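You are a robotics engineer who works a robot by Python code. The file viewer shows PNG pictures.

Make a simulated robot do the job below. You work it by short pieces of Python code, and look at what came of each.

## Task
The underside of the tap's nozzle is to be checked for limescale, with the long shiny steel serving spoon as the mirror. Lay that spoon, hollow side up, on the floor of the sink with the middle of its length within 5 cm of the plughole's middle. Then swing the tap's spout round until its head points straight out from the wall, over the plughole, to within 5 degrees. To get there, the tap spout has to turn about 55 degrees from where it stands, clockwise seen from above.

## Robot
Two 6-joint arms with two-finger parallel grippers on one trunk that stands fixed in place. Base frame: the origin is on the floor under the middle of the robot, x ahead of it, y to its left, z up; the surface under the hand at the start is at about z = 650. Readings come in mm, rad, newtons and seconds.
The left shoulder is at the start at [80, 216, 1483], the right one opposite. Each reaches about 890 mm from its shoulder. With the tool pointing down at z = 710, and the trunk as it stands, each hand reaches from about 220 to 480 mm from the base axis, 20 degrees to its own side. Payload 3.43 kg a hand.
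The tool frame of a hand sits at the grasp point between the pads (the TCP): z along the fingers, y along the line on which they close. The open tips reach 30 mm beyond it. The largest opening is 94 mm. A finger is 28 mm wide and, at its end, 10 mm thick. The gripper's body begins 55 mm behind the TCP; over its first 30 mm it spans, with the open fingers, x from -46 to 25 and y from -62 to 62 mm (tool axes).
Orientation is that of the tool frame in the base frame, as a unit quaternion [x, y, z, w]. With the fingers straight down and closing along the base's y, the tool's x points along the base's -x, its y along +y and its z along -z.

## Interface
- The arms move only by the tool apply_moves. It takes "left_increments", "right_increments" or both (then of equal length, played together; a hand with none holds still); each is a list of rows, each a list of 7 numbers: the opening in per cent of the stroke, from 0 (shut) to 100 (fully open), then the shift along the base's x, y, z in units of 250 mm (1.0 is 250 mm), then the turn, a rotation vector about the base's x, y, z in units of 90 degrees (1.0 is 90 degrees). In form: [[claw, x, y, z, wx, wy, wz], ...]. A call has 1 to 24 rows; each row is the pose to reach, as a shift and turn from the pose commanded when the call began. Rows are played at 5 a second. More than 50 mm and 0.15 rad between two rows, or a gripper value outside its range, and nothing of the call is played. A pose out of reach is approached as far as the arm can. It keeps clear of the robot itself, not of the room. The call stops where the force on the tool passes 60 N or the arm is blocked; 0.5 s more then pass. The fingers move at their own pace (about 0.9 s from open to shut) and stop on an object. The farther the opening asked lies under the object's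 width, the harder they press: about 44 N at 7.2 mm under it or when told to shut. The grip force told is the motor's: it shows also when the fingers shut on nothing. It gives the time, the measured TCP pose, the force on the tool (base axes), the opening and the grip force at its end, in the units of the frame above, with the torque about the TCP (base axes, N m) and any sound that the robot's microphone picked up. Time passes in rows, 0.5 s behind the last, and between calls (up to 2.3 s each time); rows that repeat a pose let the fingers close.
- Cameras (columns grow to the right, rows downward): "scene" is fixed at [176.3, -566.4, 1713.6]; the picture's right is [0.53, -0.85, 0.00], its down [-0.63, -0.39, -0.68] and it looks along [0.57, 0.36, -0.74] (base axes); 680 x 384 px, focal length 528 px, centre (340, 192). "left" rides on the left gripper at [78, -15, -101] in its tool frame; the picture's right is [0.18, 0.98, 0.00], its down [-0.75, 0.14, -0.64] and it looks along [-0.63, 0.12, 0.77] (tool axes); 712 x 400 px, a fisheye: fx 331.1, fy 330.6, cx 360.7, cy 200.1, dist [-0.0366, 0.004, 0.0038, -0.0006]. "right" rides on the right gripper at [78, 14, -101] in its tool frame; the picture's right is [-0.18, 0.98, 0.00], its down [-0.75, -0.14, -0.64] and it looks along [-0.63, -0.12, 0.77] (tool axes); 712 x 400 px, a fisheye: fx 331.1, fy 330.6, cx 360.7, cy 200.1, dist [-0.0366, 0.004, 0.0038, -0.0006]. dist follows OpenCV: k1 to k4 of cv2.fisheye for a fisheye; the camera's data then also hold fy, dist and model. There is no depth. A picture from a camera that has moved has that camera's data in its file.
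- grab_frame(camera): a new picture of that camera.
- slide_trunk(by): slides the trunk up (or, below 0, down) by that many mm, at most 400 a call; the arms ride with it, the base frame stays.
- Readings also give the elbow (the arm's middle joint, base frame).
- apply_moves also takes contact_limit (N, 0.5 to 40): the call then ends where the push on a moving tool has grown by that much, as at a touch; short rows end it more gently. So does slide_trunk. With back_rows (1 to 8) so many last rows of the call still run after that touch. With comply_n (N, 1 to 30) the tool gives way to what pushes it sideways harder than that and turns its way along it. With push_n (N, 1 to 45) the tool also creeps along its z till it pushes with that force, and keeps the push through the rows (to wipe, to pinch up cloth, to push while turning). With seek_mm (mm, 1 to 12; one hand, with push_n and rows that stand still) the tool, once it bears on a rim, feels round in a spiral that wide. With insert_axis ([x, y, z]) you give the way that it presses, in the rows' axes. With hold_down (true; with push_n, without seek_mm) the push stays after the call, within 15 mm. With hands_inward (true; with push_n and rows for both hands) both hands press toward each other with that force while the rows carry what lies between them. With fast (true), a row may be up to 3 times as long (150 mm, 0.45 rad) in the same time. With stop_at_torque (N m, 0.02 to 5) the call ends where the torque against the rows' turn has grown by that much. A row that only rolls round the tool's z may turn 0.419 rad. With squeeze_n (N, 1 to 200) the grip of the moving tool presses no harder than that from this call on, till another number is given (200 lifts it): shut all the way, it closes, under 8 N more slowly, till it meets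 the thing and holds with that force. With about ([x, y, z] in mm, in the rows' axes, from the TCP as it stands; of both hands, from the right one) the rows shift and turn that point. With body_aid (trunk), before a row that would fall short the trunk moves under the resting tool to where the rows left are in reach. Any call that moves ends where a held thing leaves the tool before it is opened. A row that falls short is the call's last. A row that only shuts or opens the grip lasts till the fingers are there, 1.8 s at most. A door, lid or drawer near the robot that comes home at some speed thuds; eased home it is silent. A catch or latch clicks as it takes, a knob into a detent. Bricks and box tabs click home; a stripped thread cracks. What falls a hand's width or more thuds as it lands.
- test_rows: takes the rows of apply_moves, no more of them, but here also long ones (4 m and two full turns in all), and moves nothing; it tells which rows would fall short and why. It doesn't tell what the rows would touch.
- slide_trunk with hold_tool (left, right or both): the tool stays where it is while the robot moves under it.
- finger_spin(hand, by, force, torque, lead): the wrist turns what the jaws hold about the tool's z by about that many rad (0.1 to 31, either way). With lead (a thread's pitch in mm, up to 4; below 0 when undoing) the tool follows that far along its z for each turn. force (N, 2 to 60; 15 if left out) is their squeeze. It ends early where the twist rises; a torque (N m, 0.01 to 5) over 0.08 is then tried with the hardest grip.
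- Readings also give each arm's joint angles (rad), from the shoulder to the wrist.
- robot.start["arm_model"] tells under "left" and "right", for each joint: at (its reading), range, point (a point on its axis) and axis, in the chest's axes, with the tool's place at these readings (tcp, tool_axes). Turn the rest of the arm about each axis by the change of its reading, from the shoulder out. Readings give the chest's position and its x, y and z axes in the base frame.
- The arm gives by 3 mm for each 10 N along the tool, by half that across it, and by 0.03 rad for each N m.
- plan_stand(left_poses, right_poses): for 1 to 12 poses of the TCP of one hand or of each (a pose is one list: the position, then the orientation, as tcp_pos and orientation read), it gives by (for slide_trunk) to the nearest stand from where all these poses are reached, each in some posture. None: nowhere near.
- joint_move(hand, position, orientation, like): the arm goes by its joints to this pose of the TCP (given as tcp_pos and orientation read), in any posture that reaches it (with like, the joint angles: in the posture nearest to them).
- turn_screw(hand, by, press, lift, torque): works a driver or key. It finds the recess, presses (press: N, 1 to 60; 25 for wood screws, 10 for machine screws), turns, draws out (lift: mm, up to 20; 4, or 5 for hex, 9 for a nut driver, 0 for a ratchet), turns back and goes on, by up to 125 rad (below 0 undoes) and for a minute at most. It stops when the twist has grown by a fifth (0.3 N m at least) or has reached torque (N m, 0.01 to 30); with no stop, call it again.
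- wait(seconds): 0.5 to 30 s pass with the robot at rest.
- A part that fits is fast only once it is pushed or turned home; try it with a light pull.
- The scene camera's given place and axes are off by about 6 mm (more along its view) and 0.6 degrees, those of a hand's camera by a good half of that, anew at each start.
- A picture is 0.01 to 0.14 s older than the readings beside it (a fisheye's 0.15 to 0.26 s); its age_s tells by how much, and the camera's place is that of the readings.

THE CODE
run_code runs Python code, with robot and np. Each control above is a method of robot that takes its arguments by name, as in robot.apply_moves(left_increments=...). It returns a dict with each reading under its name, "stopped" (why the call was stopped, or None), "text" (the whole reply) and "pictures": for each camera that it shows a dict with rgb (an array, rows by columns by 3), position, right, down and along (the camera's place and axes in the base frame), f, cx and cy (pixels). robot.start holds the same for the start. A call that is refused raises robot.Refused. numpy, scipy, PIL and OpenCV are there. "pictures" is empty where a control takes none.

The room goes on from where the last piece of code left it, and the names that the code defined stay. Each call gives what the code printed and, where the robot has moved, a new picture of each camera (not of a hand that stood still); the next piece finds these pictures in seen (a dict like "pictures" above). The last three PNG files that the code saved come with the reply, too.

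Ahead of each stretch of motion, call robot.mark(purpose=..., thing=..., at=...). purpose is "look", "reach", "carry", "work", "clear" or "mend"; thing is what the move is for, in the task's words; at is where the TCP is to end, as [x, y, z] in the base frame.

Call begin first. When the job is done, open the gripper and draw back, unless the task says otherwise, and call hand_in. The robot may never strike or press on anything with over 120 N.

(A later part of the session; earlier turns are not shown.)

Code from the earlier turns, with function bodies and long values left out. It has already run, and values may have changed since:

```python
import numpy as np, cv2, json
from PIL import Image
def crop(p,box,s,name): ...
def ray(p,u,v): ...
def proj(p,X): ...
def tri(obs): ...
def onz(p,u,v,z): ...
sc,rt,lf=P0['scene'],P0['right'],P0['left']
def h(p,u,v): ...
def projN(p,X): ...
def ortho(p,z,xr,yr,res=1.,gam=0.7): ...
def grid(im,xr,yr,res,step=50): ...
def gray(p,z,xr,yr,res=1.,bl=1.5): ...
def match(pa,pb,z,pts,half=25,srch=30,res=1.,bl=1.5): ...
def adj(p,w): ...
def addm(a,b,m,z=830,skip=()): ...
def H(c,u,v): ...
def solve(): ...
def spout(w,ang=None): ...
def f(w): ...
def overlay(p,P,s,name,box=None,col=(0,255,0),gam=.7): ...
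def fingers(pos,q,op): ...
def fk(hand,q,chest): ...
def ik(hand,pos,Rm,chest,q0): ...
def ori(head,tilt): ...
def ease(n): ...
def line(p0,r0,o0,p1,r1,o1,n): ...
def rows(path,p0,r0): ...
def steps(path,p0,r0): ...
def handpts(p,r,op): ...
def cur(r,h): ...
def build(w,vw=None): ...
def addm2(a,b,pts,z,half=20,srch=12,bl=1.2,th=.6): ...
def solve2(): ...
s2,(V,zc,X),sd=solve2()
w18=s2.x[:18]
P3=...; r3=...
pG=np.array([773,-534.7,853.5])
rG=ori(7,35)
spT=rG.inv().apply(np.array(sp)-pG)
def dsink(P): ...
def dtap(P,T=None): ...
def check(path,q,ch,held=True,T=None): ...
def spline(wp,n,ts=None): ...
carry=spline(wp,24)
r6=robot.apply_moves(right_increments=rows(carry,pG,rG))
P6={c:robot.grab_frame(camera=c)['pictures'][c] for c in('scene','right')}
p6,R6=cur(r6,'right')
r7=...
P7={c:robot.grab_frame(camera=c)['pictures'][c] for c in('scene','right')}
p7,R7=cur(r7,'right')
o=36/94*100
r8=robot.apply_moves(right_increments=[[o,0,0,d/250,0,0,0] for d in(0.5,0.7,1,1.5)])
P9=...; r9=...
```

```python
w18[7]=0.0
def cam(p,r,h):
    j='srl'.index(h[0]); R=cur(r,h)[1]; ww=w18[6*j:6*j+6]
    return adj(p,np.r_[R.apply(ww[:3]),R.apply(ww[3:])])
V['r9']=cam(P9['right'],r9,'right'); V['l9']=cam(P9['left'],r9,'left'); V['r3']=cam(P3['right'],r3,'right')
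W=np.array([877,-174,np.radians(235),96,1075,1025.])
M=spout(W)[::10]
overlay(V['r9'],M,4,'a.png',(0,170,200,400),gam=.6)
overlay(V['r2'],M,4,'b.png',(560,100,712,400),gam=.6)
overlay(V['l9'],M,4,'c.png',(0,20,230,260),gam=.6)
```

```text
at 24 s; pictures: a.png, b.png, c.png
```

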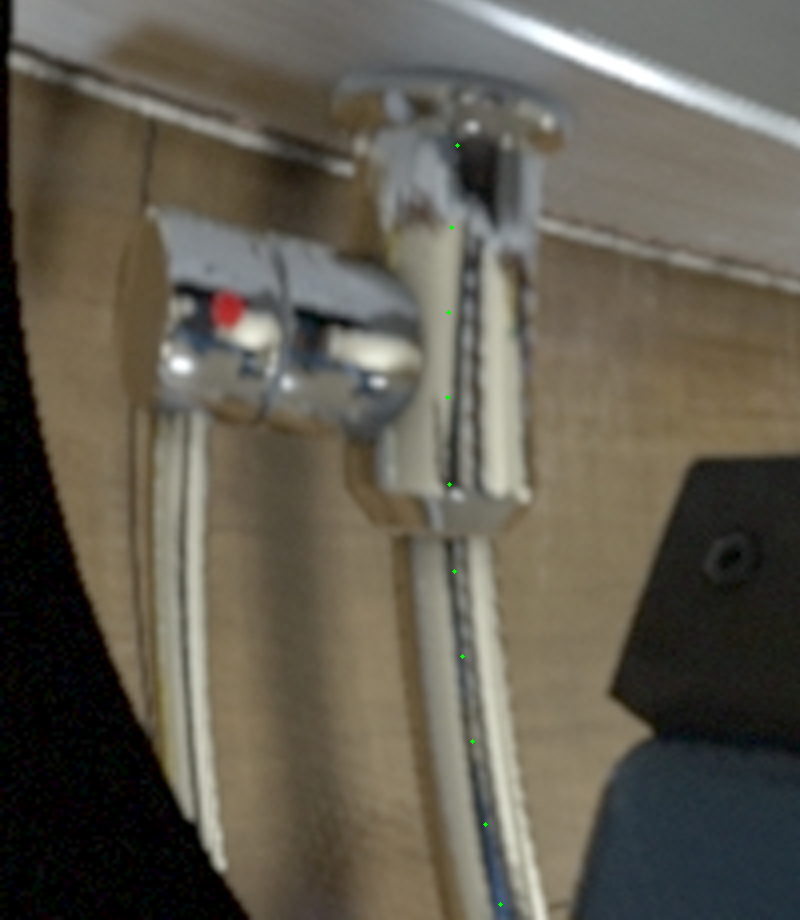

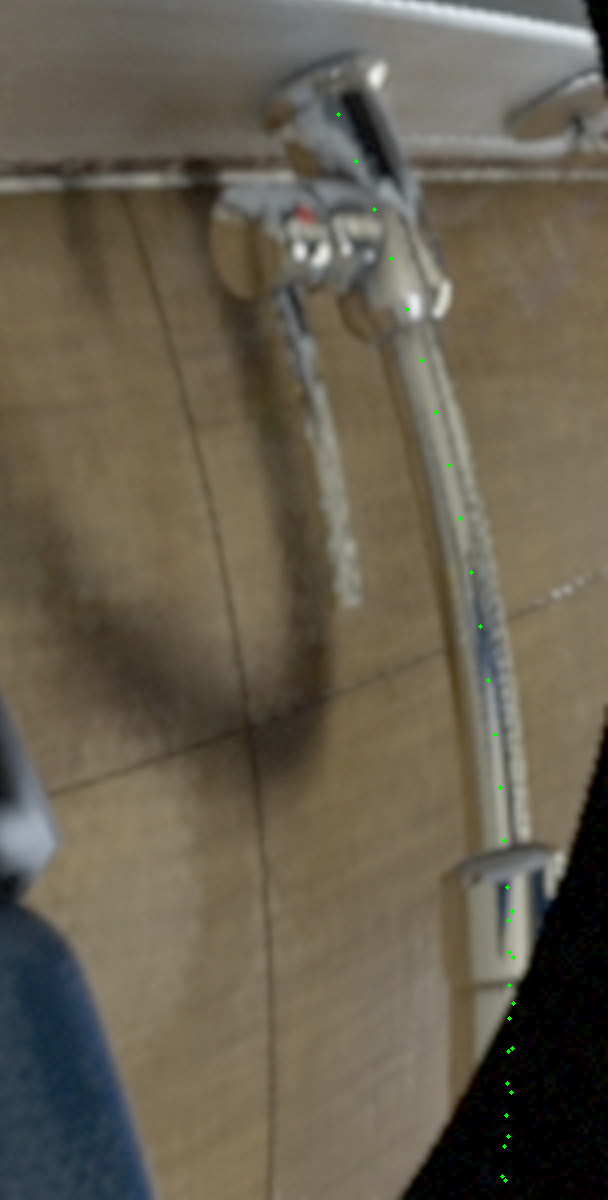

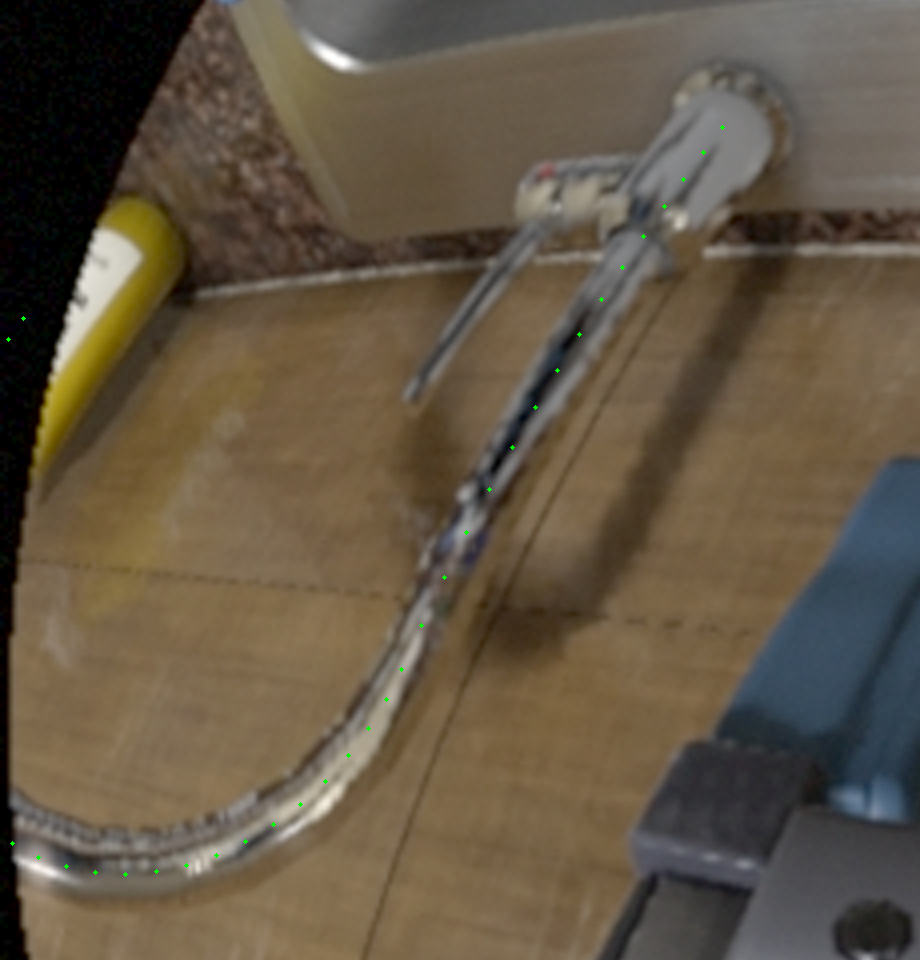

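```python
p9,R9=np.array([676.3,-205.3,864.5]),ori(86,35)
print((cur(r9,'right')[1]*R9.inv()).as_rotvec())
AX=np.array([878,-174,0.]); RAD=192; ZG=1058
def headpos(a,rad=None): 
    rad=RAD if rad is None else rad
    return AX+np.array([-rad*np.cos(np.radians(a)),-rad*np.sin(np.radians(a)),ZG])
HG=50;TG=80
preS=headpos(55)-ori(HG,TG).apply([0,0,72])
wp=[list(p9)+[86,35,36],[668,-262,910,76,46,48],[684,-345,1005,60,66,64],list(preS)+[HG,TG,70]]
app=spline(wp,14)
print(preS,steps(app,p9,R9))
ch=np.array([0.5,-0.5,1330.])
q=check(app,r9['right_joint angles'],ch,held=False)
swing=[(headpos(a),ori(a-5,TG),24) for a in np.linspace(55,0,6)]
for x in swing:
    q,e=ik('right',x[0],x[1].as_matrix(),ch,q); print(q.round(2),round(e,1),fk('right',q,ch)[2][3].round())
print(robot.test_rows(right_increments=rows(app+swing,p9,R9))['text'])
```

```text
[-0.00436656  0.00395679  0.00130871]
[ 722.29572427 -385.59446099 1070.50266879] (np.float64(27.02336823748983), 0.09307505629140454)
[ 674. -214.  871.] e0 el0.71 w-1.57 | surf: upper 221 fore 169 hand 77  | tap: fore 38 hand 44 
[ 672. -226.  880.] e0 el0.76 w-1.60 | surf: upper 214 fore 168 hand 72  | tap: fore 48 hand 54 
[ 669. -241.  891.] e0 el0.82 w-1.62 | surf: upper 208 fore 169 hand 68  | tap: fore 63 hand 40 
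[ 668. -257.  905.] e0 el0.87 w-1.65 | surf: upper 204 fore 174 hand 70  | tap: fore 82 hand 32 
[ 668. -274.  922.] e0 el0.91 w-1.66 | surf: upper 201 fore 180 hand 76  | tap: fore 102 hand 32 
[ 670. -292.  941.] e0 el0.94 w-1.67 | surf: upper 201 fore 188 hand 86  | tap: fore 124 hand 27 
[ 674. -310.  961.] e0 el0.96 w-1.66 | surf: upper 202 fore 197 hand 97  | tap: fore 145 hand 32 
[ 678. -327.  981.] e0 el0.97 w-1.65 | surf: upper 204 fore 204 hand 108  | tap: fore 164 hand 42 
[ 683. -342. 1001.] e0 el0.98 w-1.63 | surf: upper 206 fore 208 hand 119  | tap: fore 181 hand 23 
[ 689. -355. 1019.] e0 el0.98 w-1.59 | surf: upper 208 fore 212 hand 129  | tap: fore 193 hand 14 
[ 698. -366. 1036.] e0 el0.96 w-1.56 | surf: upper 213 fore 221 hand 139  | tap: fore 201 hand 19 
[ 708. -375. 1051.] e0 el0.93 w-1.52 | surf: upper 219 fore 227 hand 148  | tap: fore 205 hand 25 
[ 716. -381. 1062.] e0 el0.90 w-1.48 | surf: upper 224 fore 232 hand 155  | tap: fore 207 hand 32 
[ 722. -386. 1071.] e0 el0.88 w-1.46 | surf: upper 228 fore 236 hand 160  | tap: fore 208 hand 35 
[ 0.45  0.88  0.    0.71  1.39 -1.33 -1.51] 0.0 [ 352. -348. 1126.]
[ 0.41  0.59  0.    1.24  1.26 -1.16 -1.21] 0.0 [ 293. -308. 1049.]
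[ 0.33  0.4   0.    1.54  1.05 -0.97 -0.96] 0.0 [ 247. -273. 1011.]
[ 0.21  0.27  0.    1.74  0.73 -0.79 -0.66] 0.0 [ 210. -243.  991.]
[ 0.04  0.2   0.    1.84  0.23 -0.66 -0.21] 0.0 [ 189. -220.  983.]
[-0.15  0.2   0.    1.84 -0.37 -0.68  0.33] 0.0 [ 188. -200.  983.]
every row is in reach
at 24 s; pictures: scene
```

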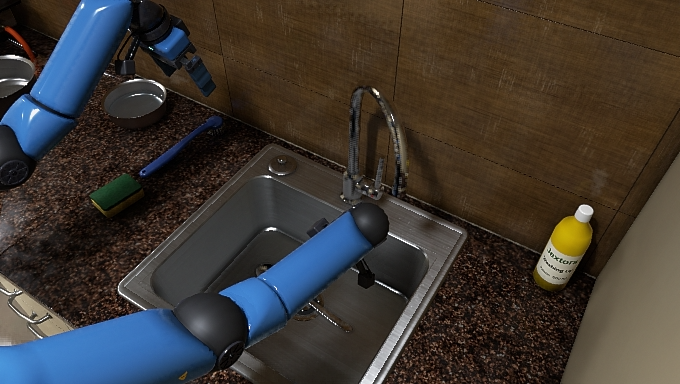

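```python
wp=[list(p9)+[86,35,36],[662,-268,908,75,46,42],[674,-362,998,59,66,56],list(preS)+[HG,TG,68]]
app=spline(wp,14)
print(steps(app,p9,R9))
q=check(app,r9['right_joint angles'],ch,held=False)
cl=min(dtap(handpts(*x)).min() for x in app)
t=robot.test_rows(right_increments=rows(app,p9,R9)); print(t['text'],cl)
if cl>25 and 'every row is in reach' in t['text']:
    robot.mark(purpose="reach",thing="tap spout",at=[float(v) for v in headpos(55).round()])
    r10=robot.apply_moves(right_increments=rows(app,p9,R9)); print(r10['text'])
    P10={c:robot.grab_frame(camera=c)['pictures'][c] for c in('scene','right')}
    V['r10']=cam(P10['right'],r10,'right')
    W=np.array([878,-174,np.radians(235),96,1075,1022.])
    overlay(V['r10'],spout(W)[::10],2,'a.png',gam=.6)
    overlay(adj(P10['scene'],w18[:6]),[[674,-173,648]],4,'s.png',(160,170,470,384),gam=.6)
```

```text
(np.float64(29.1990697393999), 0.09452102372570392)
[ 673. -214.  870.] e0 el0.72 w-1.57 | surf: upper 219 fore 168 hand 77  | tap: fore 40 hand 46 
[ 669. -227.  878.] e0 el0.79 w-1.60 | surf: upper 210 fore 167 hand 70  | tap: fore 52 hand 57 
[ 665. -243.  889.] e0 el0.86 w-1.63 | surf: upper 202 fore 167 hand 66  | tap: fore 69 hand 43 
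[ 662. -261.  902.] e0 el0.91 w-1.65 | surf: upper 197 fore 171 hand 67  | tap: fore 90 hand 38 
[ 662. -281.  918.] e0 el0.94 w-1.67 | surf: upper 195 fore 177 hand 73  | tap: fore 112 hand 39 
[ 663. -303.  935.] e0 el0.96 w-1.67 | surf: upper 196 fore 185 hand 81  | tap: fore 136 hand 37 
[ 666. -325.  954.] e0 el0.96 w-1.67 | surf: upper 199 fore 192 hand 90  | tap: fore 161 hand 48 
[ 669. -345.  973.] e0 el0.96 w-1.65 | surf: upper 202 fore 198 hand 101  | tap: fore 183 hand 58 
[ 673. -359.  993.] e0 el0.97 w-1.64 | surf: upper 203 fore 210 hand 111  | tap: fore 200 hand 42 
[ 679. -369. 1012.] e0 el0.98 w-1.61 | surf: upper 205 fore 212 hand 123  | tap: fore 210 hand 33 
[ 690. -376. 1031.] e0 el0.96 w-1.57 | surf: upper 210 fore 218 hand 134  | tap: fore 214 hand 33 
[ 703. -381. 1047.] e0 el0.93 w-1.52 | surf: upper 217 fore 225 hand 144  | tap: fore 213 hand 32 
[ 714. -384. 1061.] e0 el0.90 w-1.49 | surf: upper 223 fore 231 hand 153  | tap: fore 211 hand 34 
[ 722. -386. 1071.] e0 el0.88 w-1.46 | surf: upper 228 fore 236 hand 160  | tap: fore 208 hand 35 
every row is in reach 32.16140788512982
time: 27.6
left_tcp_pos: [729.6, 110.2, 1137.0]
left_orientation: [0.041, 0.984, -0.006, 0.171]
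left_contact_force: [-0.1, 0.7, 0.7]
left_ft_torque: [0.01, 0.01, 0.0]
left_opening: 94.1
left_grip_force: 0.0
left_joint angles: [-0.171, 0.974, 0.0, 1.286, -0.031, -1.916, 0.07]
left_elbow: [394.9, 160.9, 1157.2]
right_tcp_pos: [722.1, -384.9, 1071.0]
right_orientation: [-0.321, 0.696, 0.273, 0.581]
right_contact_force: [-0.3, 1.2, 0.0]
right_ft_torque: [0.02, 0.02, -0.01]
right_opening: 70.6
right_grip_force: 0.1
right_joint angles: [0.564, 0.805, 0.0, 0.883, 1.381, -1.461, -1.426]
right_elbow: [322.7, -368.4, 1106.7]
right joints allow a turn about the tool's z of: [4.363, -1.571]
trunk travel left (down, up): [-663.0, 177.0]
chest position: [0.7, -0.7, 1329.5]
chest axes: [[1.0, 0.0, -0.0004], [0.0, 1.0, 0.0002], [0.0004, -0.0002, 1.0]]
at 28 s; pictures: scene, right, a.png, s.png
```

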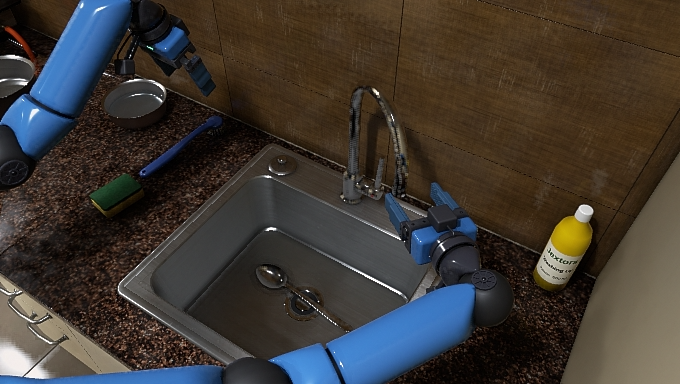

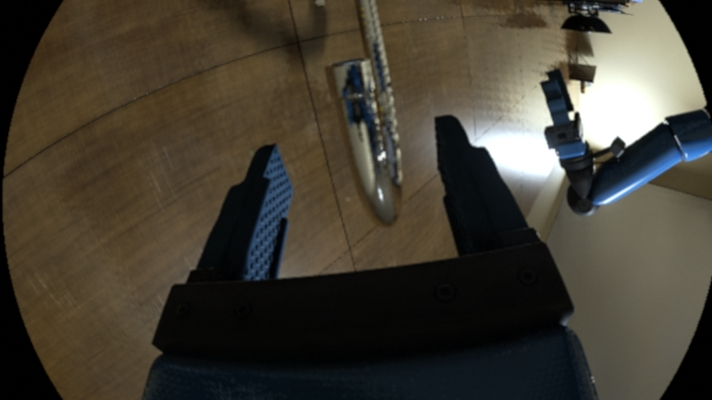

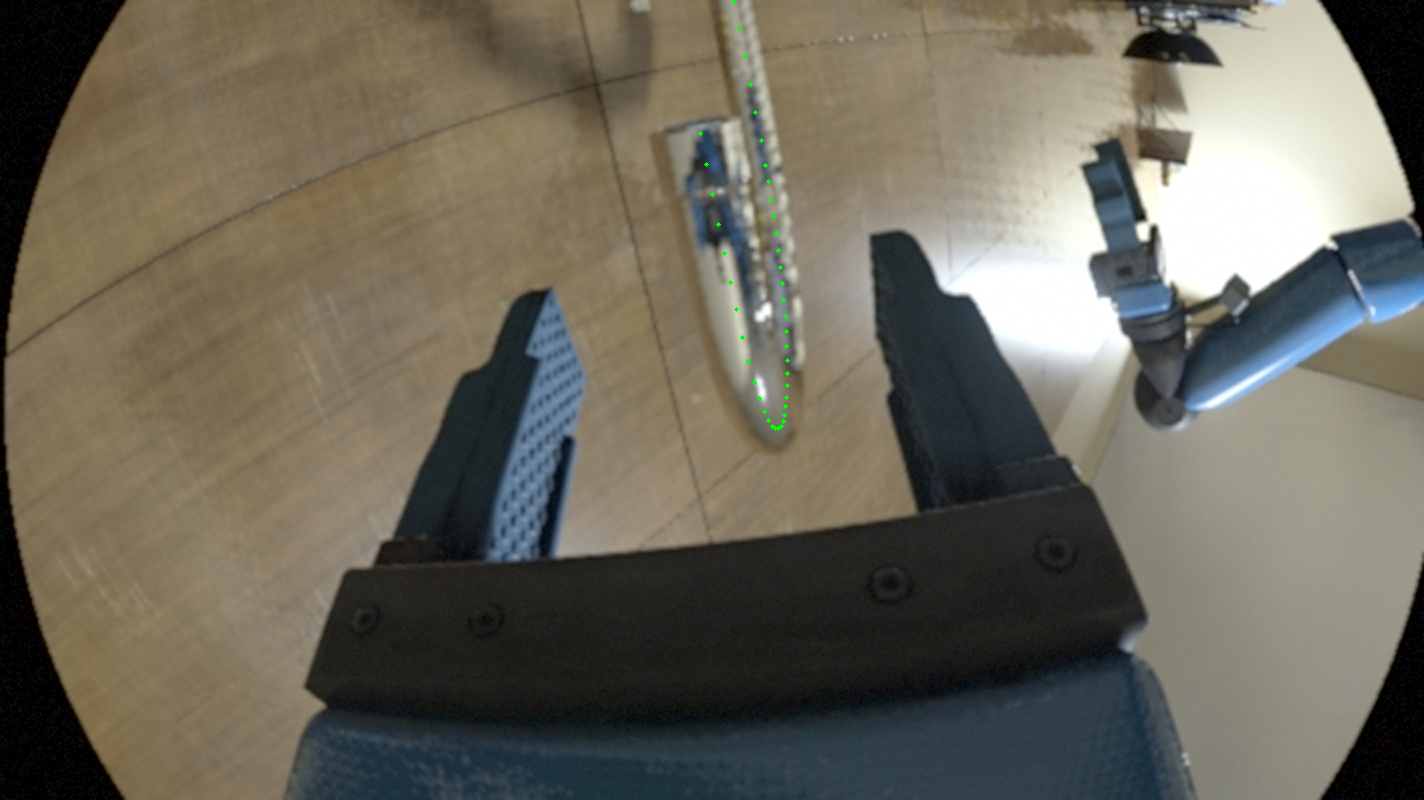

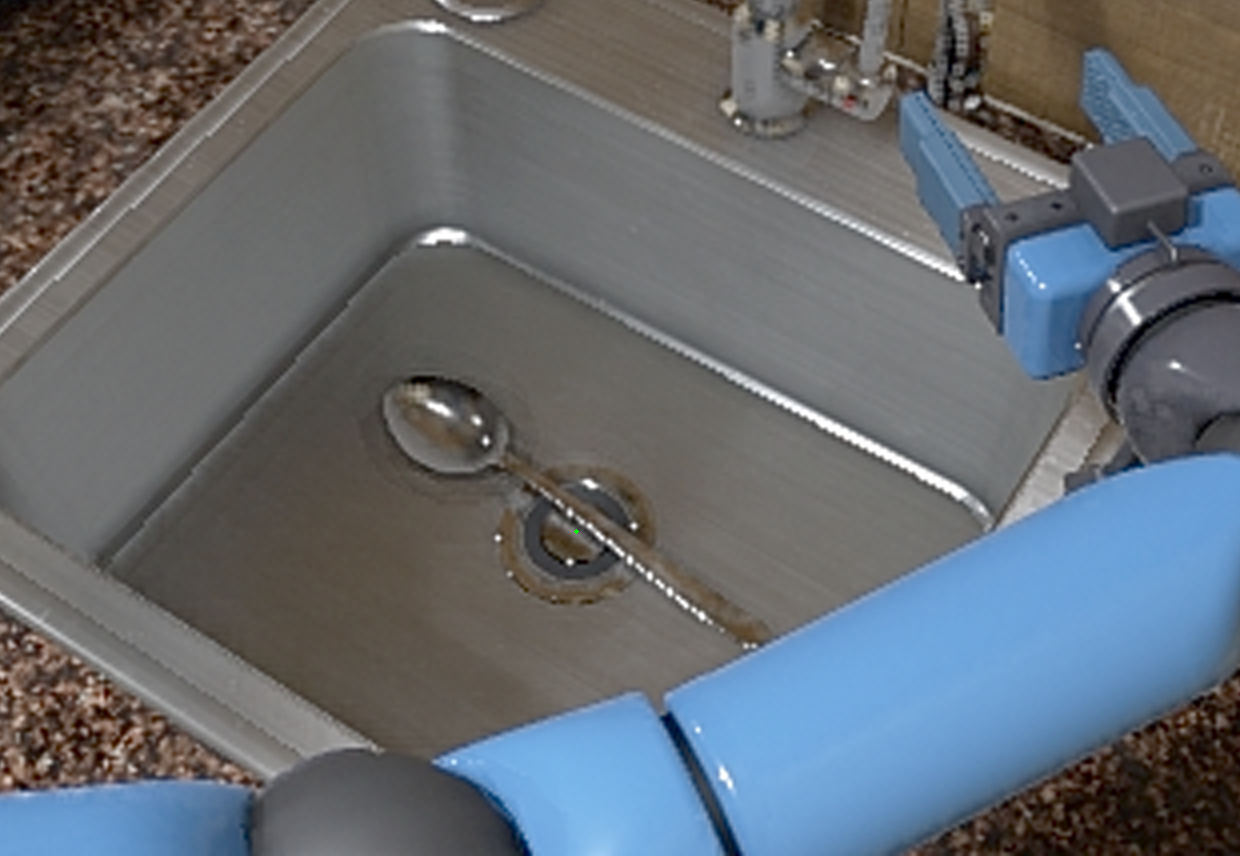

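```python
V['s']=adj(sc,w18[:6])
print('nozzle',tri([(V['s'],320+557/7-.5,70+868/7-.5),(V['r10'],698/2-.25,129/2-.25),(V['r2'],560+502/4-.4,100+866/4-.4)]))
print('base',tri([(V['s'],160+768/4-.4,170+105/4-.4),(V['r9'],450/4-.4,170+112/4-.4),(V['r2'],560+328/4-.4,100+98/4-.4),(V['l9'],730/4-.4,20+122/4-.4)]))
print('body top',tri([(V['r9'],442/4-.4,170+520/4-.4),(V['r2'],560+398/4-.4,100+318/4-.4),(V['l9'],640/4-.4,20+245/4-.4)]))
overlay(V['s'],spout(W)[::10],7,'s.png',(320,70,440,220),gam=.6)
```

```text
nozzle (array([ 767.5, -332.1, 1026.2]), [0.8, 2.4, 2.1])
base (array([ 878.6, -174.5,  823.1]), [1.6, 1.1, 0.6, 0.9])
body top (array([ 879.5, -175.2,  899.5]), [3.2, 2.5, 1.4])
at 28 s; pictures: s.png
```

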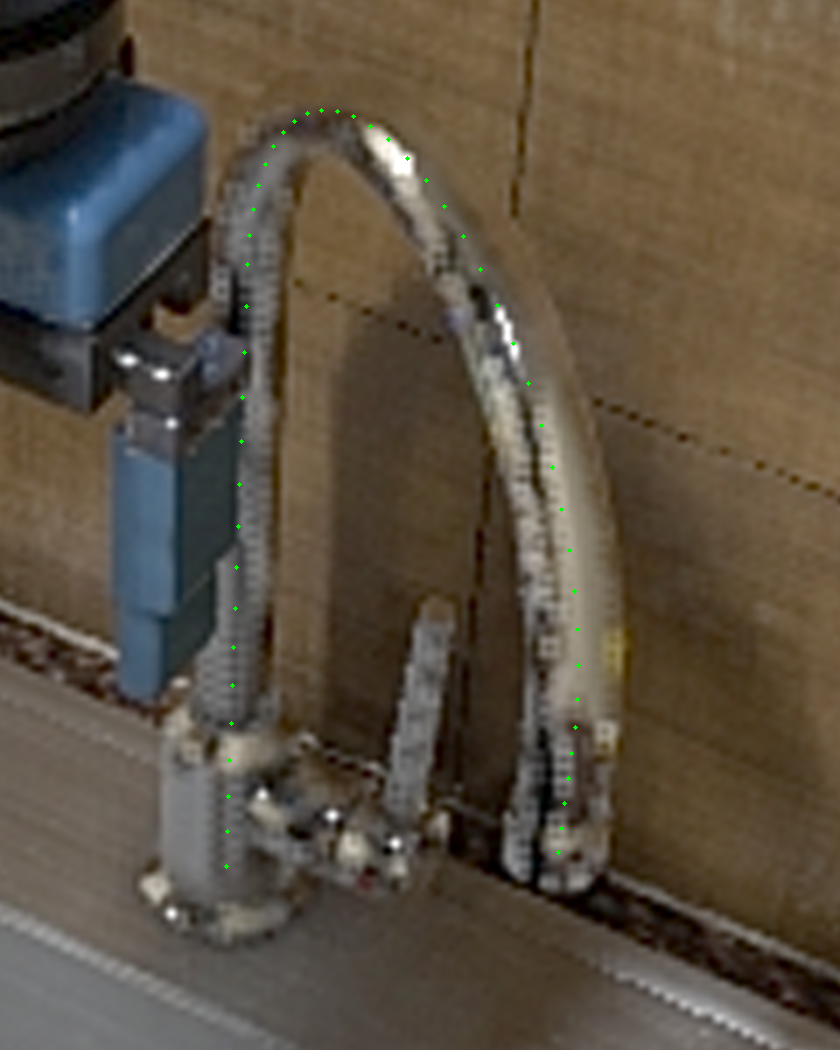

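```python
AX=np.array([878.5,-174.5,0.]); RAD=192.7; ZG=1060; A0=54.8
p10,R10=preS.copy(),ori(HG,TG)
g=headpos(A0)
path=line(p10,R10,68,g,R10,50,6)
r11=robot.apply_moves(right_increments=rows(path+[(g,R10,0)]*5,p10,R10),squeeze_n=20); print(r11['text'])
P11={c:robot.grab_frame(camera=c)['pictures'][c] for c in('scene','right')}
overlay(P11['right'],[[0,0,0]],2,'a.png',gam=.6)
overlay(P11['scene'],[[0,0,0]],5,'s.png',(310,70,500,260),gam=.6)
```

```text
time: 32.3
left_tcp_pos: [729.4, 110.3, 1137.2]
left_orientation: [0.041, 0.984, -0.006, 0.172]
left_contact_force: [-1.2, 0.5, -0.2]
left_mean force: [0.01, 0.17, -0.12]
left_ft_torque: [0.0, -0.02, 0.01]
left_opening: 94.1
left_grip_force: 0.1
left_joint angles: [-0.171, 0.974, 0.0, 1.286, -0.031, -1.916, 0.07]
left_elbow: [394.9, 160.9, 1157.2]
right_tcp_pos: [766.7, -332.1, 1059.4]
right_orientation: [-0.324, 0.696, 0.273, 0.58]
right_contact_force: [0.0, 0.2, 1.4]
right_mean force: [-0.32, 0.2, 1.06]
right_ft_torque: [0.04, -0.02, 0.03]
right_opening: 27.6
right_grip_force: 16.8
right_joint angles: [0.452, 0.874, 0.0, 0.719, 1.382, -1.337, -1.501]
right_elbow: [354.2, -347.4, 1128.6]
right joints allow a turn about the tool's z of: [4.363, -1.396]
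trunk travel left (down, up): [-663.0, 177.0]
chest position: [-0.1, -0.5, 1331.0]
chest axes: [[1.0, 0.0, -0.0001], [0.0, 1.0, 0.0], [0.0001, 0.0, 1.0]]
at 32 s; pictures: scene, right, a.png, s.png
```

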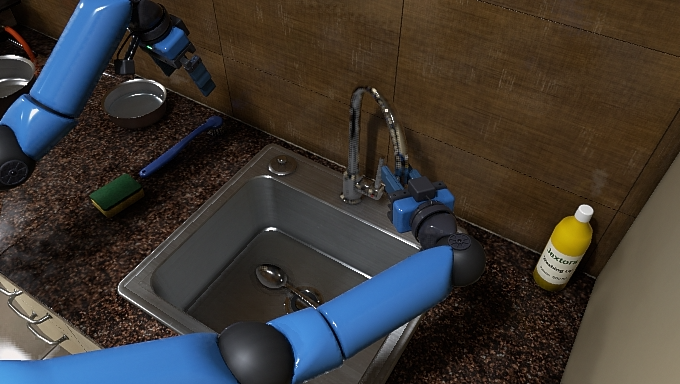

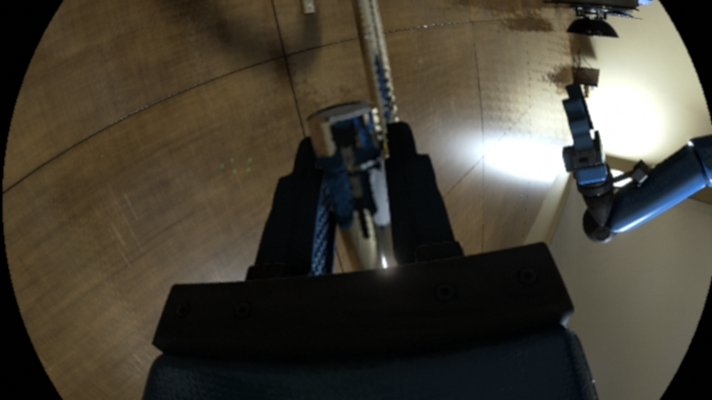

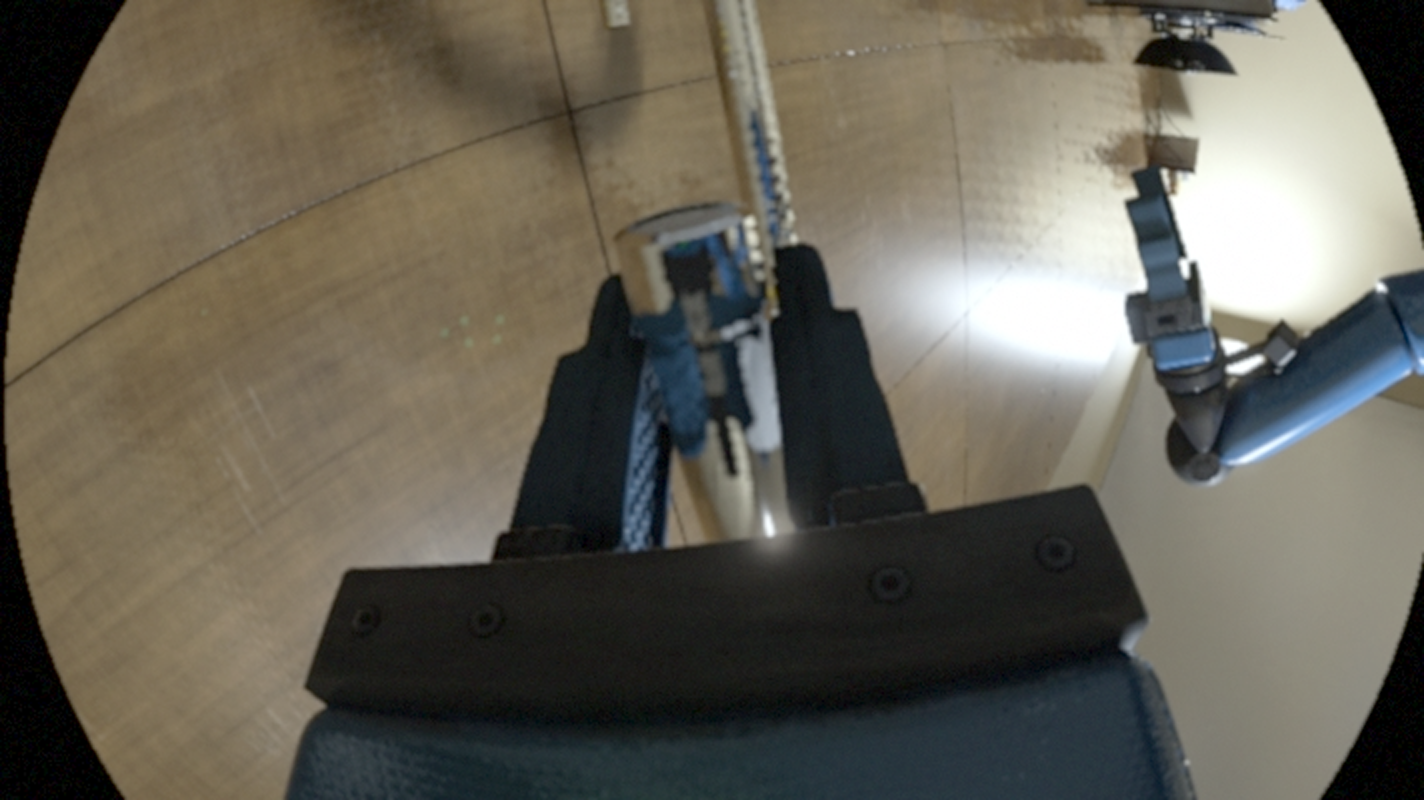

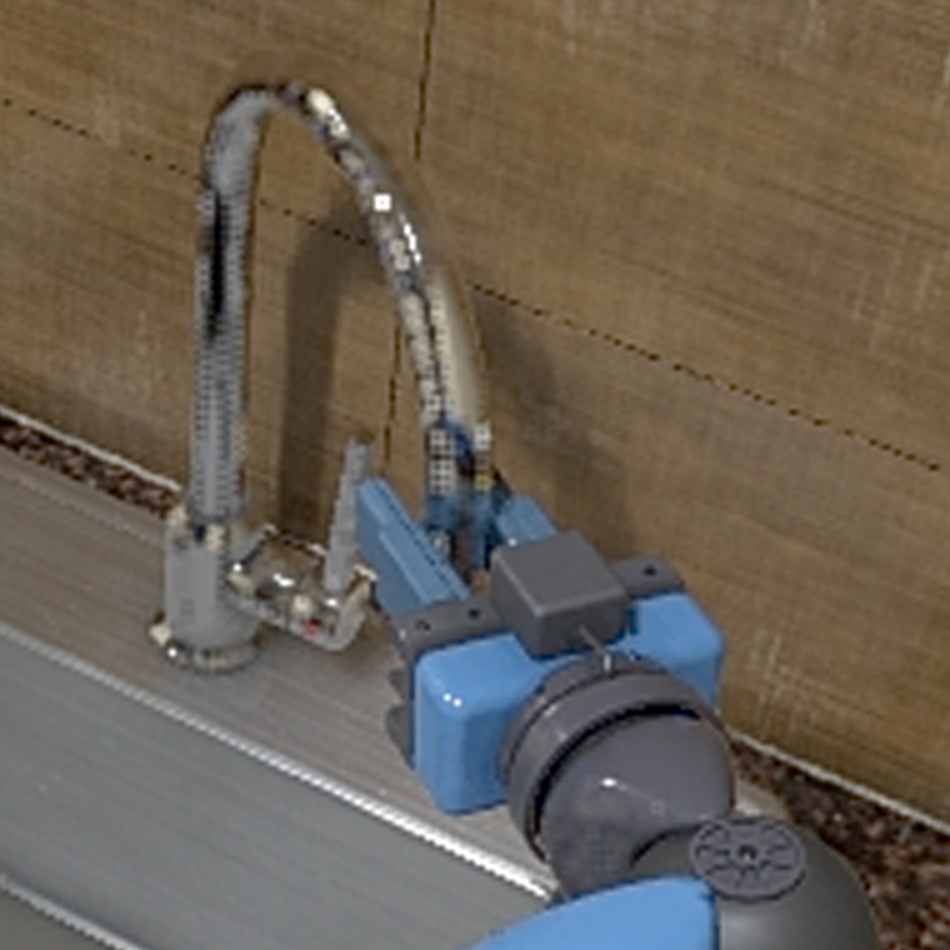

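```python
A1=-0.4
swing=[(headpos(A0+(A1-A0)*s),ori(HG+(A1-A0)*s,TG),0) for s in ease(20)]
rw=rows(swing,g,R10); print(steps(swing,g,R10))
t=robot.test_rows(right_increments=rw); print(t['text'])
if 'every row is in reach' in t['text']:
    robot.mark(purpose="work",thing="tap spout",at=[float(v) for v in headpos(A1).round()])
    r12=robot.apply_moves(right_increments=rw); print(r12['text'])
    P12={c:robot.grab_frame(camera=c)['pictures'][c] for c in('scene','right')}
    W0=np.array([878.5,-174.5,np.pi,96.3,1070,1022.])
    overlay(cam(P12['right'],r12,'right'),spout(W0)[::10],2,'a.png',gam=.6)
    overlay(adj(P12['scene'],w18[:6]),spout(W0)[::10],5,'s.png',(230,60,420,250),gam=.6)
```

```text
(np.float64(12.037533316152937), 0.0624779002994915)
every row is in reach
time: 36.6
left_tcp_pos: [729.4, 110.6, 1137.1]
left_orientation: [0.042, 0.984, -0.007, 0.172]
left_contact_force: [-0.8, 0.1, 0.3]
left_ft_torque: [0.01, -0.03, -0.03]
left_opening: 94.1
left_grip_force: 0.0
left_joint angles: [-0.171, 0.974, 0.0, 1.286, -0.031, -1.916, 0.07]
left_elbow: [394.9, 160.9, 1157.2]
right_tcp_pos: [685.2, -173.1, 1059.8]
right_orientation: [0.039, 0.767, -0.029, 0.64]
right_contact_force: [-1.9, 0.2, 0.7]
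right_ft_torque: [-0.03, -0.08, -0.19]
right_opening: 27.5
right_grip_force: 17.3
right_joint angles: [-0.152, 0.204, 0.0, 1.847, -0.384, -0.702, 0.349]
right_elbow: [189.0, -197.2, 980.6]
right joints allow a turn about the tool's z of: [2.618, -3.316]
trunk travel left (down, up): [-663.0, 177.0]
chest position: [-0.1, -0.3, 1331.0]
chest axes: [[1.0, -0.0001, -0.0002], [0.0001, 1.0, -0.0002], [0.0002, 0.0002, 1.0]]
at 37 s; pictures: scene, right, a.png, s.png
```

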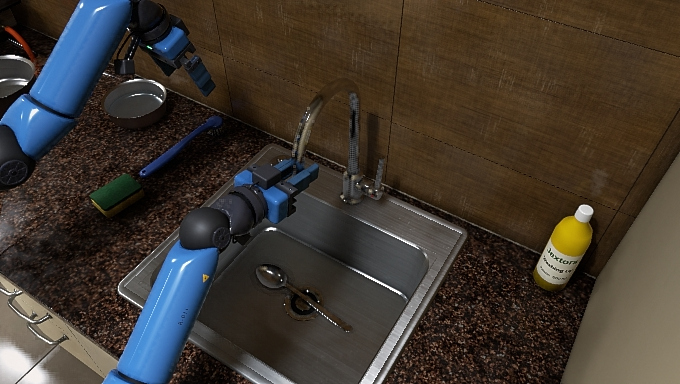

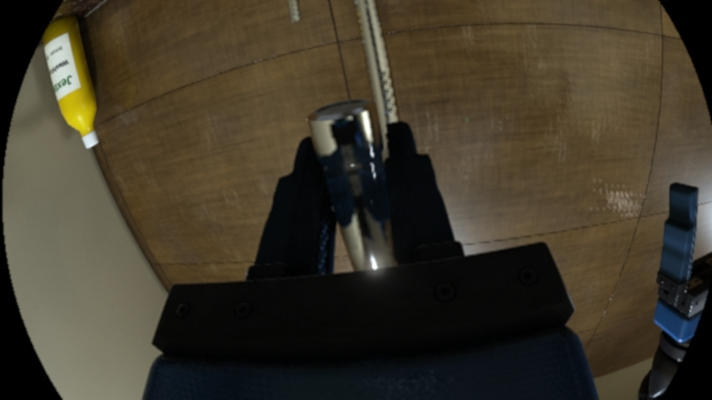

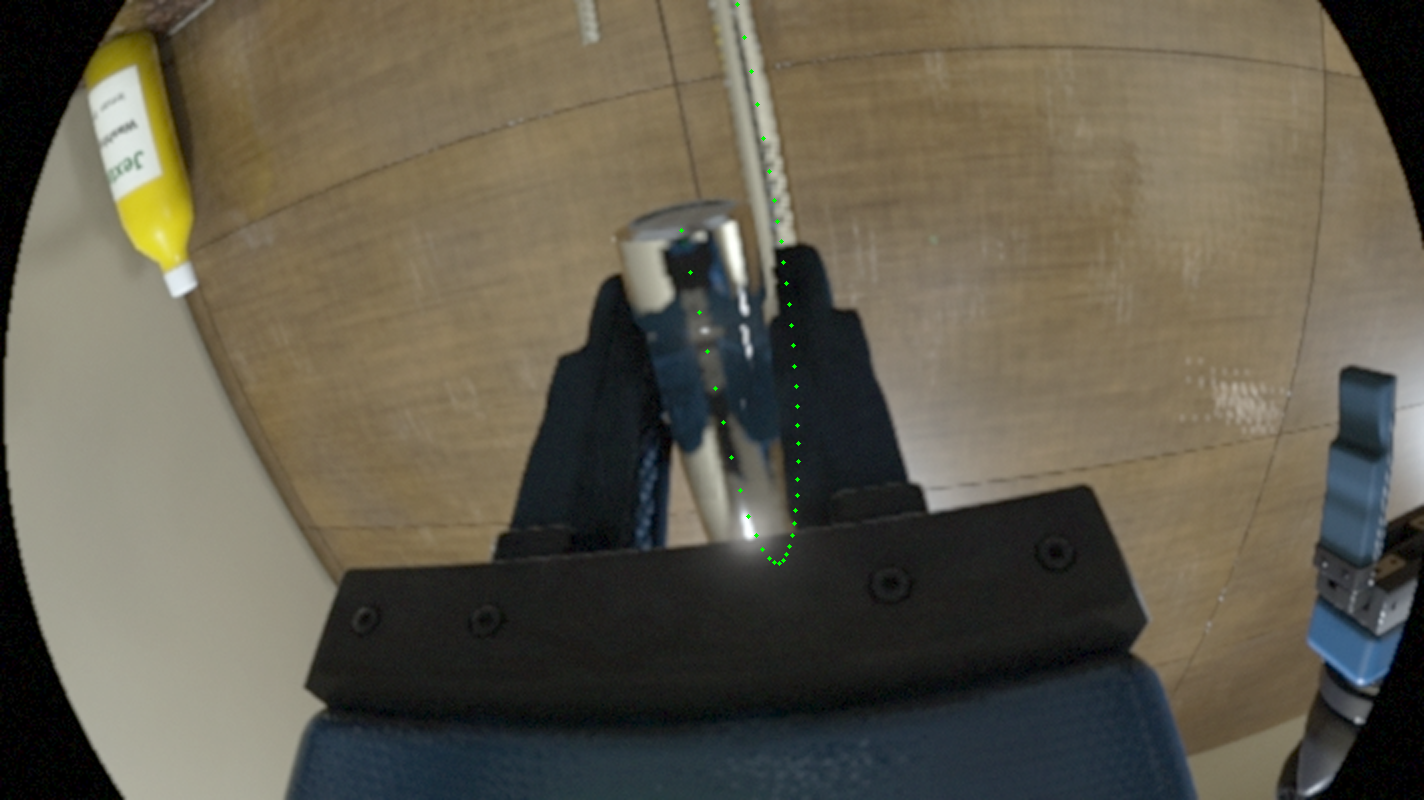

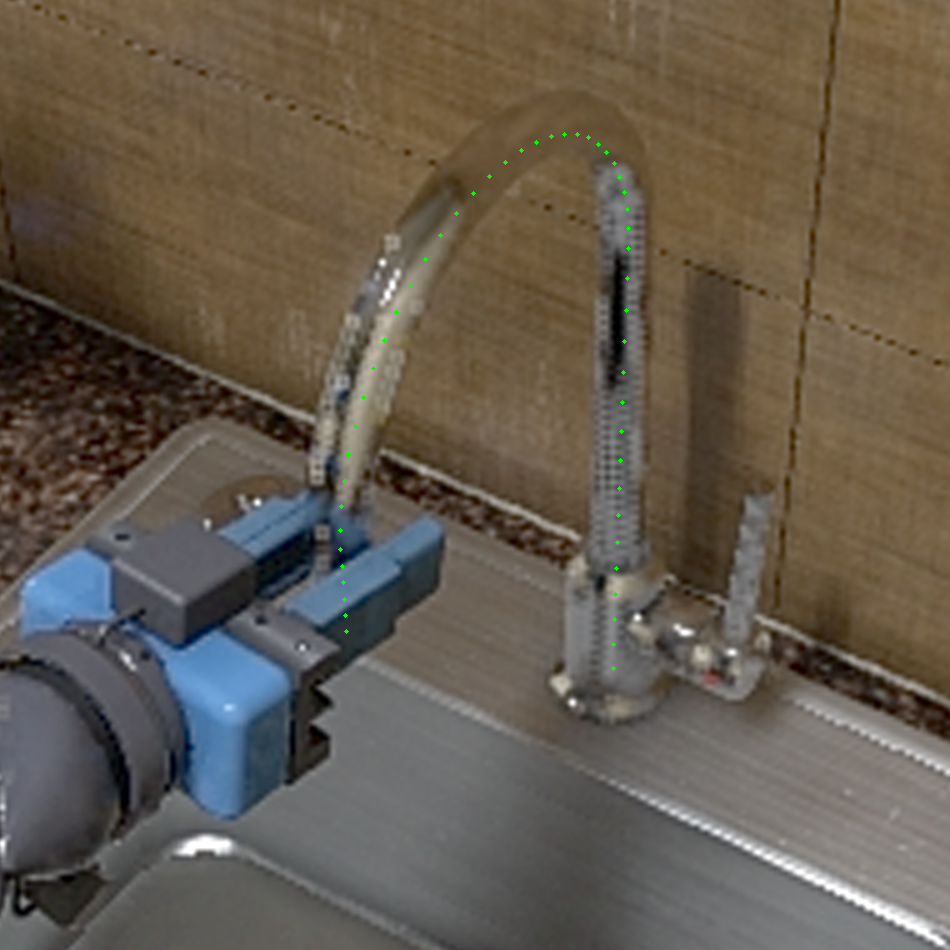

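```python
p12,R12=swing[-1][0],swing[-1][1]
back=p12-R12.apply([0,0,115])
path=[(p12,R12,66)]*3+line(p12,R12,66,back,R12,94,8)
rw=rows(path,p12,R12)
t=robot.test_rows(right_increments=rw); print(t['text'],back)
if 'every row is in reach' in t['text']:
    robot.mark(purpose="clear",thing="tap spout",at=[float(v) for v in back.round()])
    r13=robot.apply_moves(right_increments=rw); print(r13['text'])
    P13={c:robot.grab_frame(camera=c)['pictures'][c] for c in('scene','right','left')}
    Vs=adj(P13['scene'],w18[:6]); Vr=cam(P13['right'],r13,'right')
    marks=np.vstack([spout(W0,np.pi+np.radians(a))[330::15] for a in(-5,0,5)])
    overlay(Vr,marks,4,'a.png',(230,0,490,260),gam=.6)
    overlay(Vs,marks,5,'b.png',(230,60,420,250),gam=.6)
    xr=(520,830);yr=(-370,20)
    Image.fromarray(grid(ortho(Vs,655,xr,yr,.4,.6),xr,yr,.4)).save('c.png')
```

```text
every row is in reach [ 573.01790812 -162.89030936 1079.96954043]
time: 39.9
left_tcp_pos: [729.4, 110.4, 1137.2]
left_orientation: [0.041, 0.984, -0.006, 0.172]
left_contact_force: [-0.1, 0.0, -0.1]
left_ft_torque: [0.03, -0.03, -0.05]
left_opening: 94.1
left_grip_force: 0.2
left_joint angles: [-0.171, 0.974, 0.0, 1.286, -0.031, -1.916, 0.07]
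left_elbow: [394.9, 160.9, 1157.2]
right_tcp_pos: [571.7, -163.4, 1080.1]
right_orientation: [0.034, 0.765, -0.026, 0.643]
right_contact_force: [0.1, 0.3, 0.8]
right_ft_torque: [-0.02, -0.01, -0.02]
right_opening: 92.4
right_grip_force: 0.1
right_joint angles: [-0.237, -0.058, 0.0, 2.229, -0.436, -0.834, 0.367]
right_elbow: [96.6, -212.9, 968.3]
right joints allow a turn about the tool's z of: [2.618, -3.316]
trunk travel left (down, up): [-663.0, 177.0]
chest position: [-0.1, -0.5, 1331.0]
chest axes: [[1.0, 0.0, -0.0001], [0.0, 1.0, 0.0], [0.0001, 0.0, 1.0]]
at 40 s; pictures: scene, right, a.png, b.png, c.png
```

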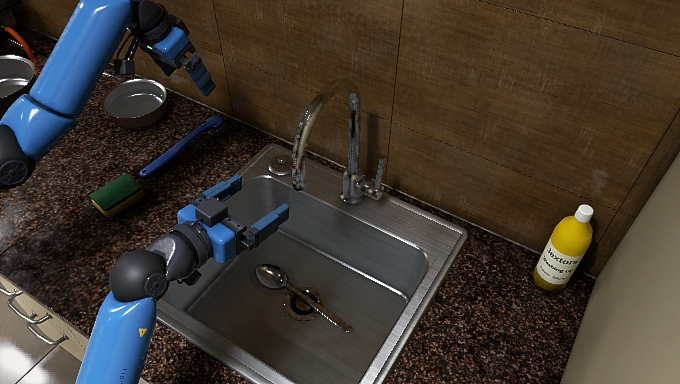

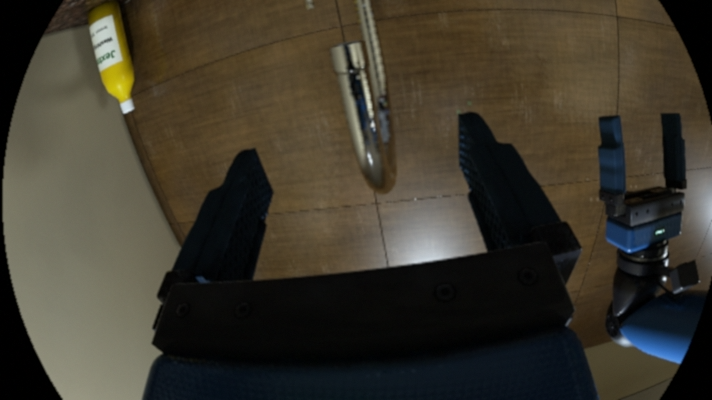

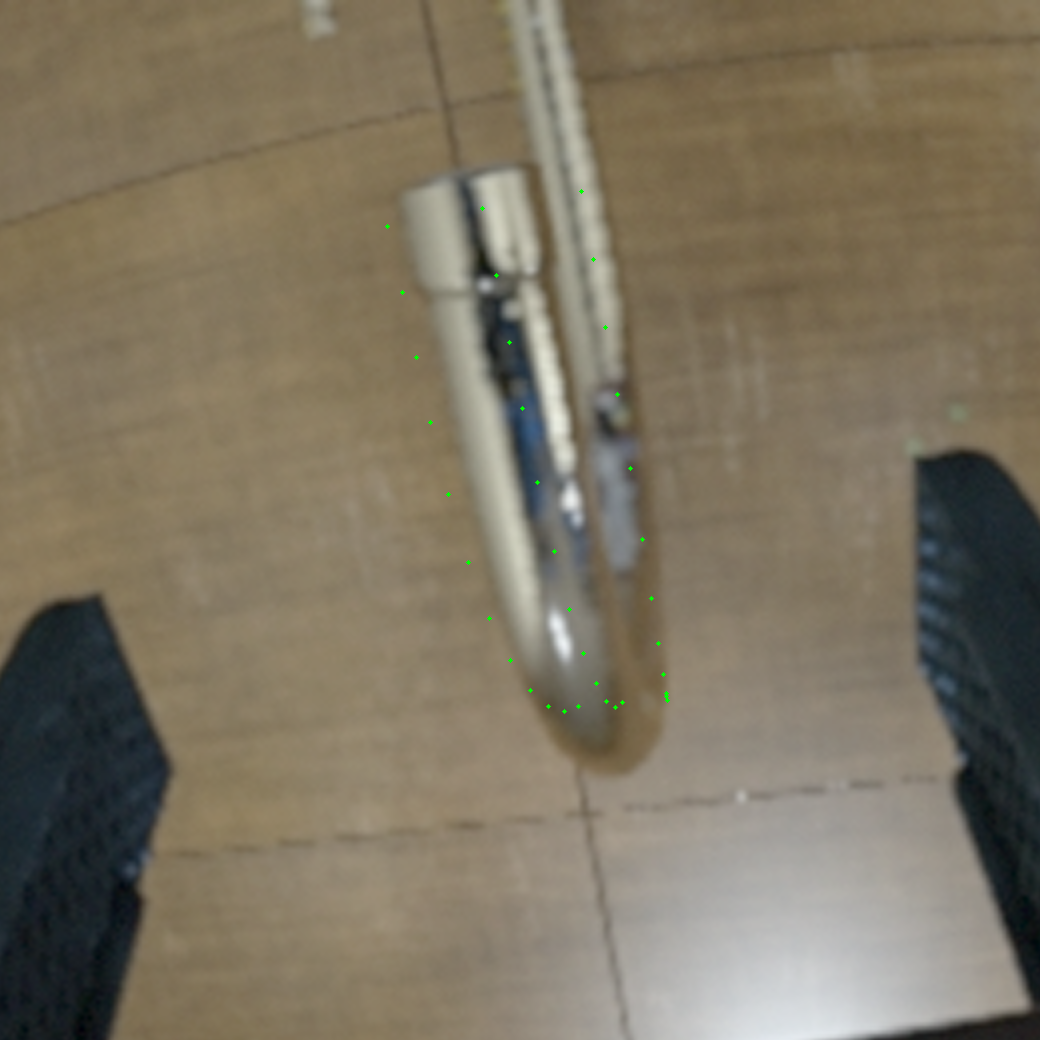

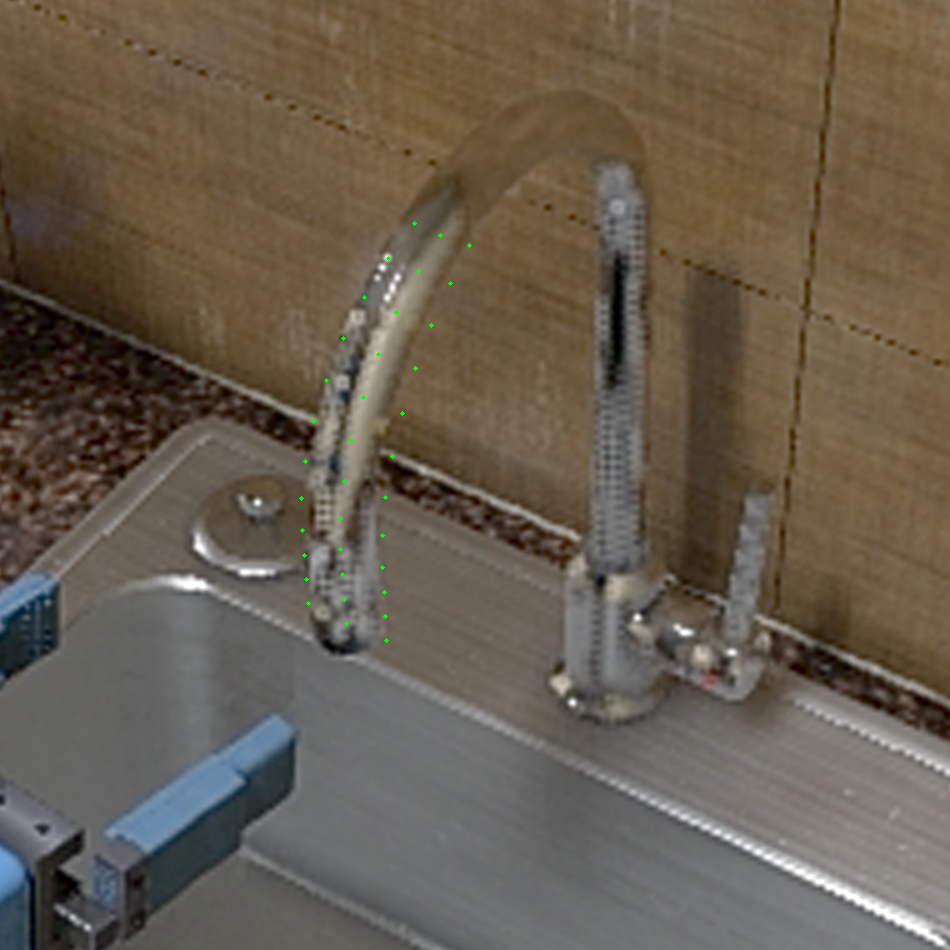

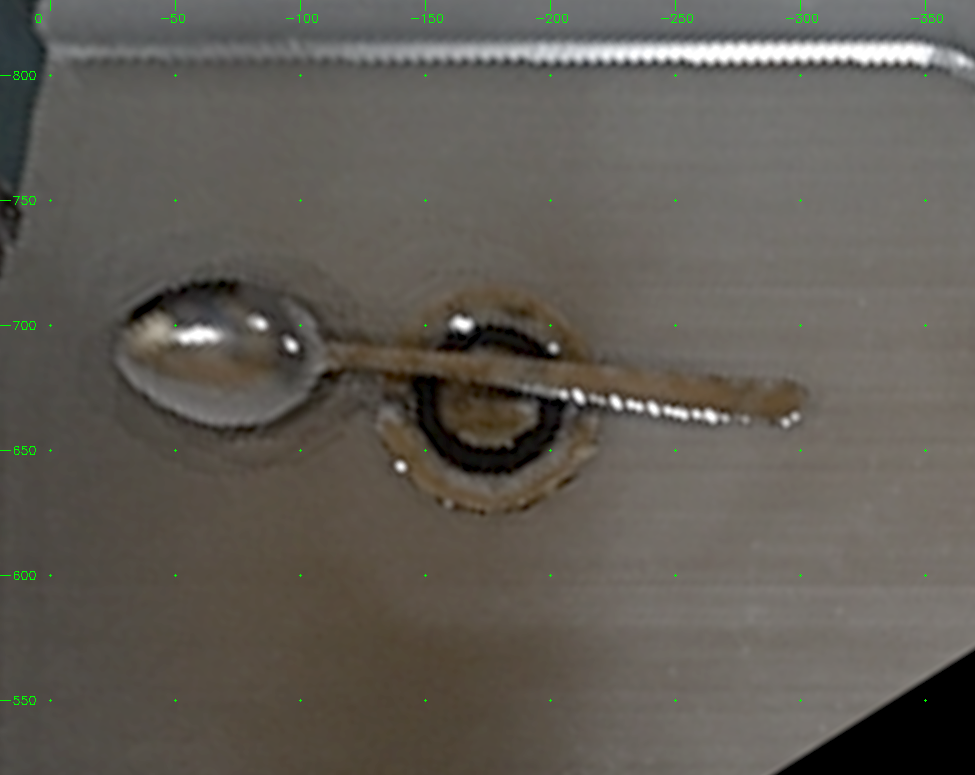

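Request:
hand_in()

```text
Handed in.
```

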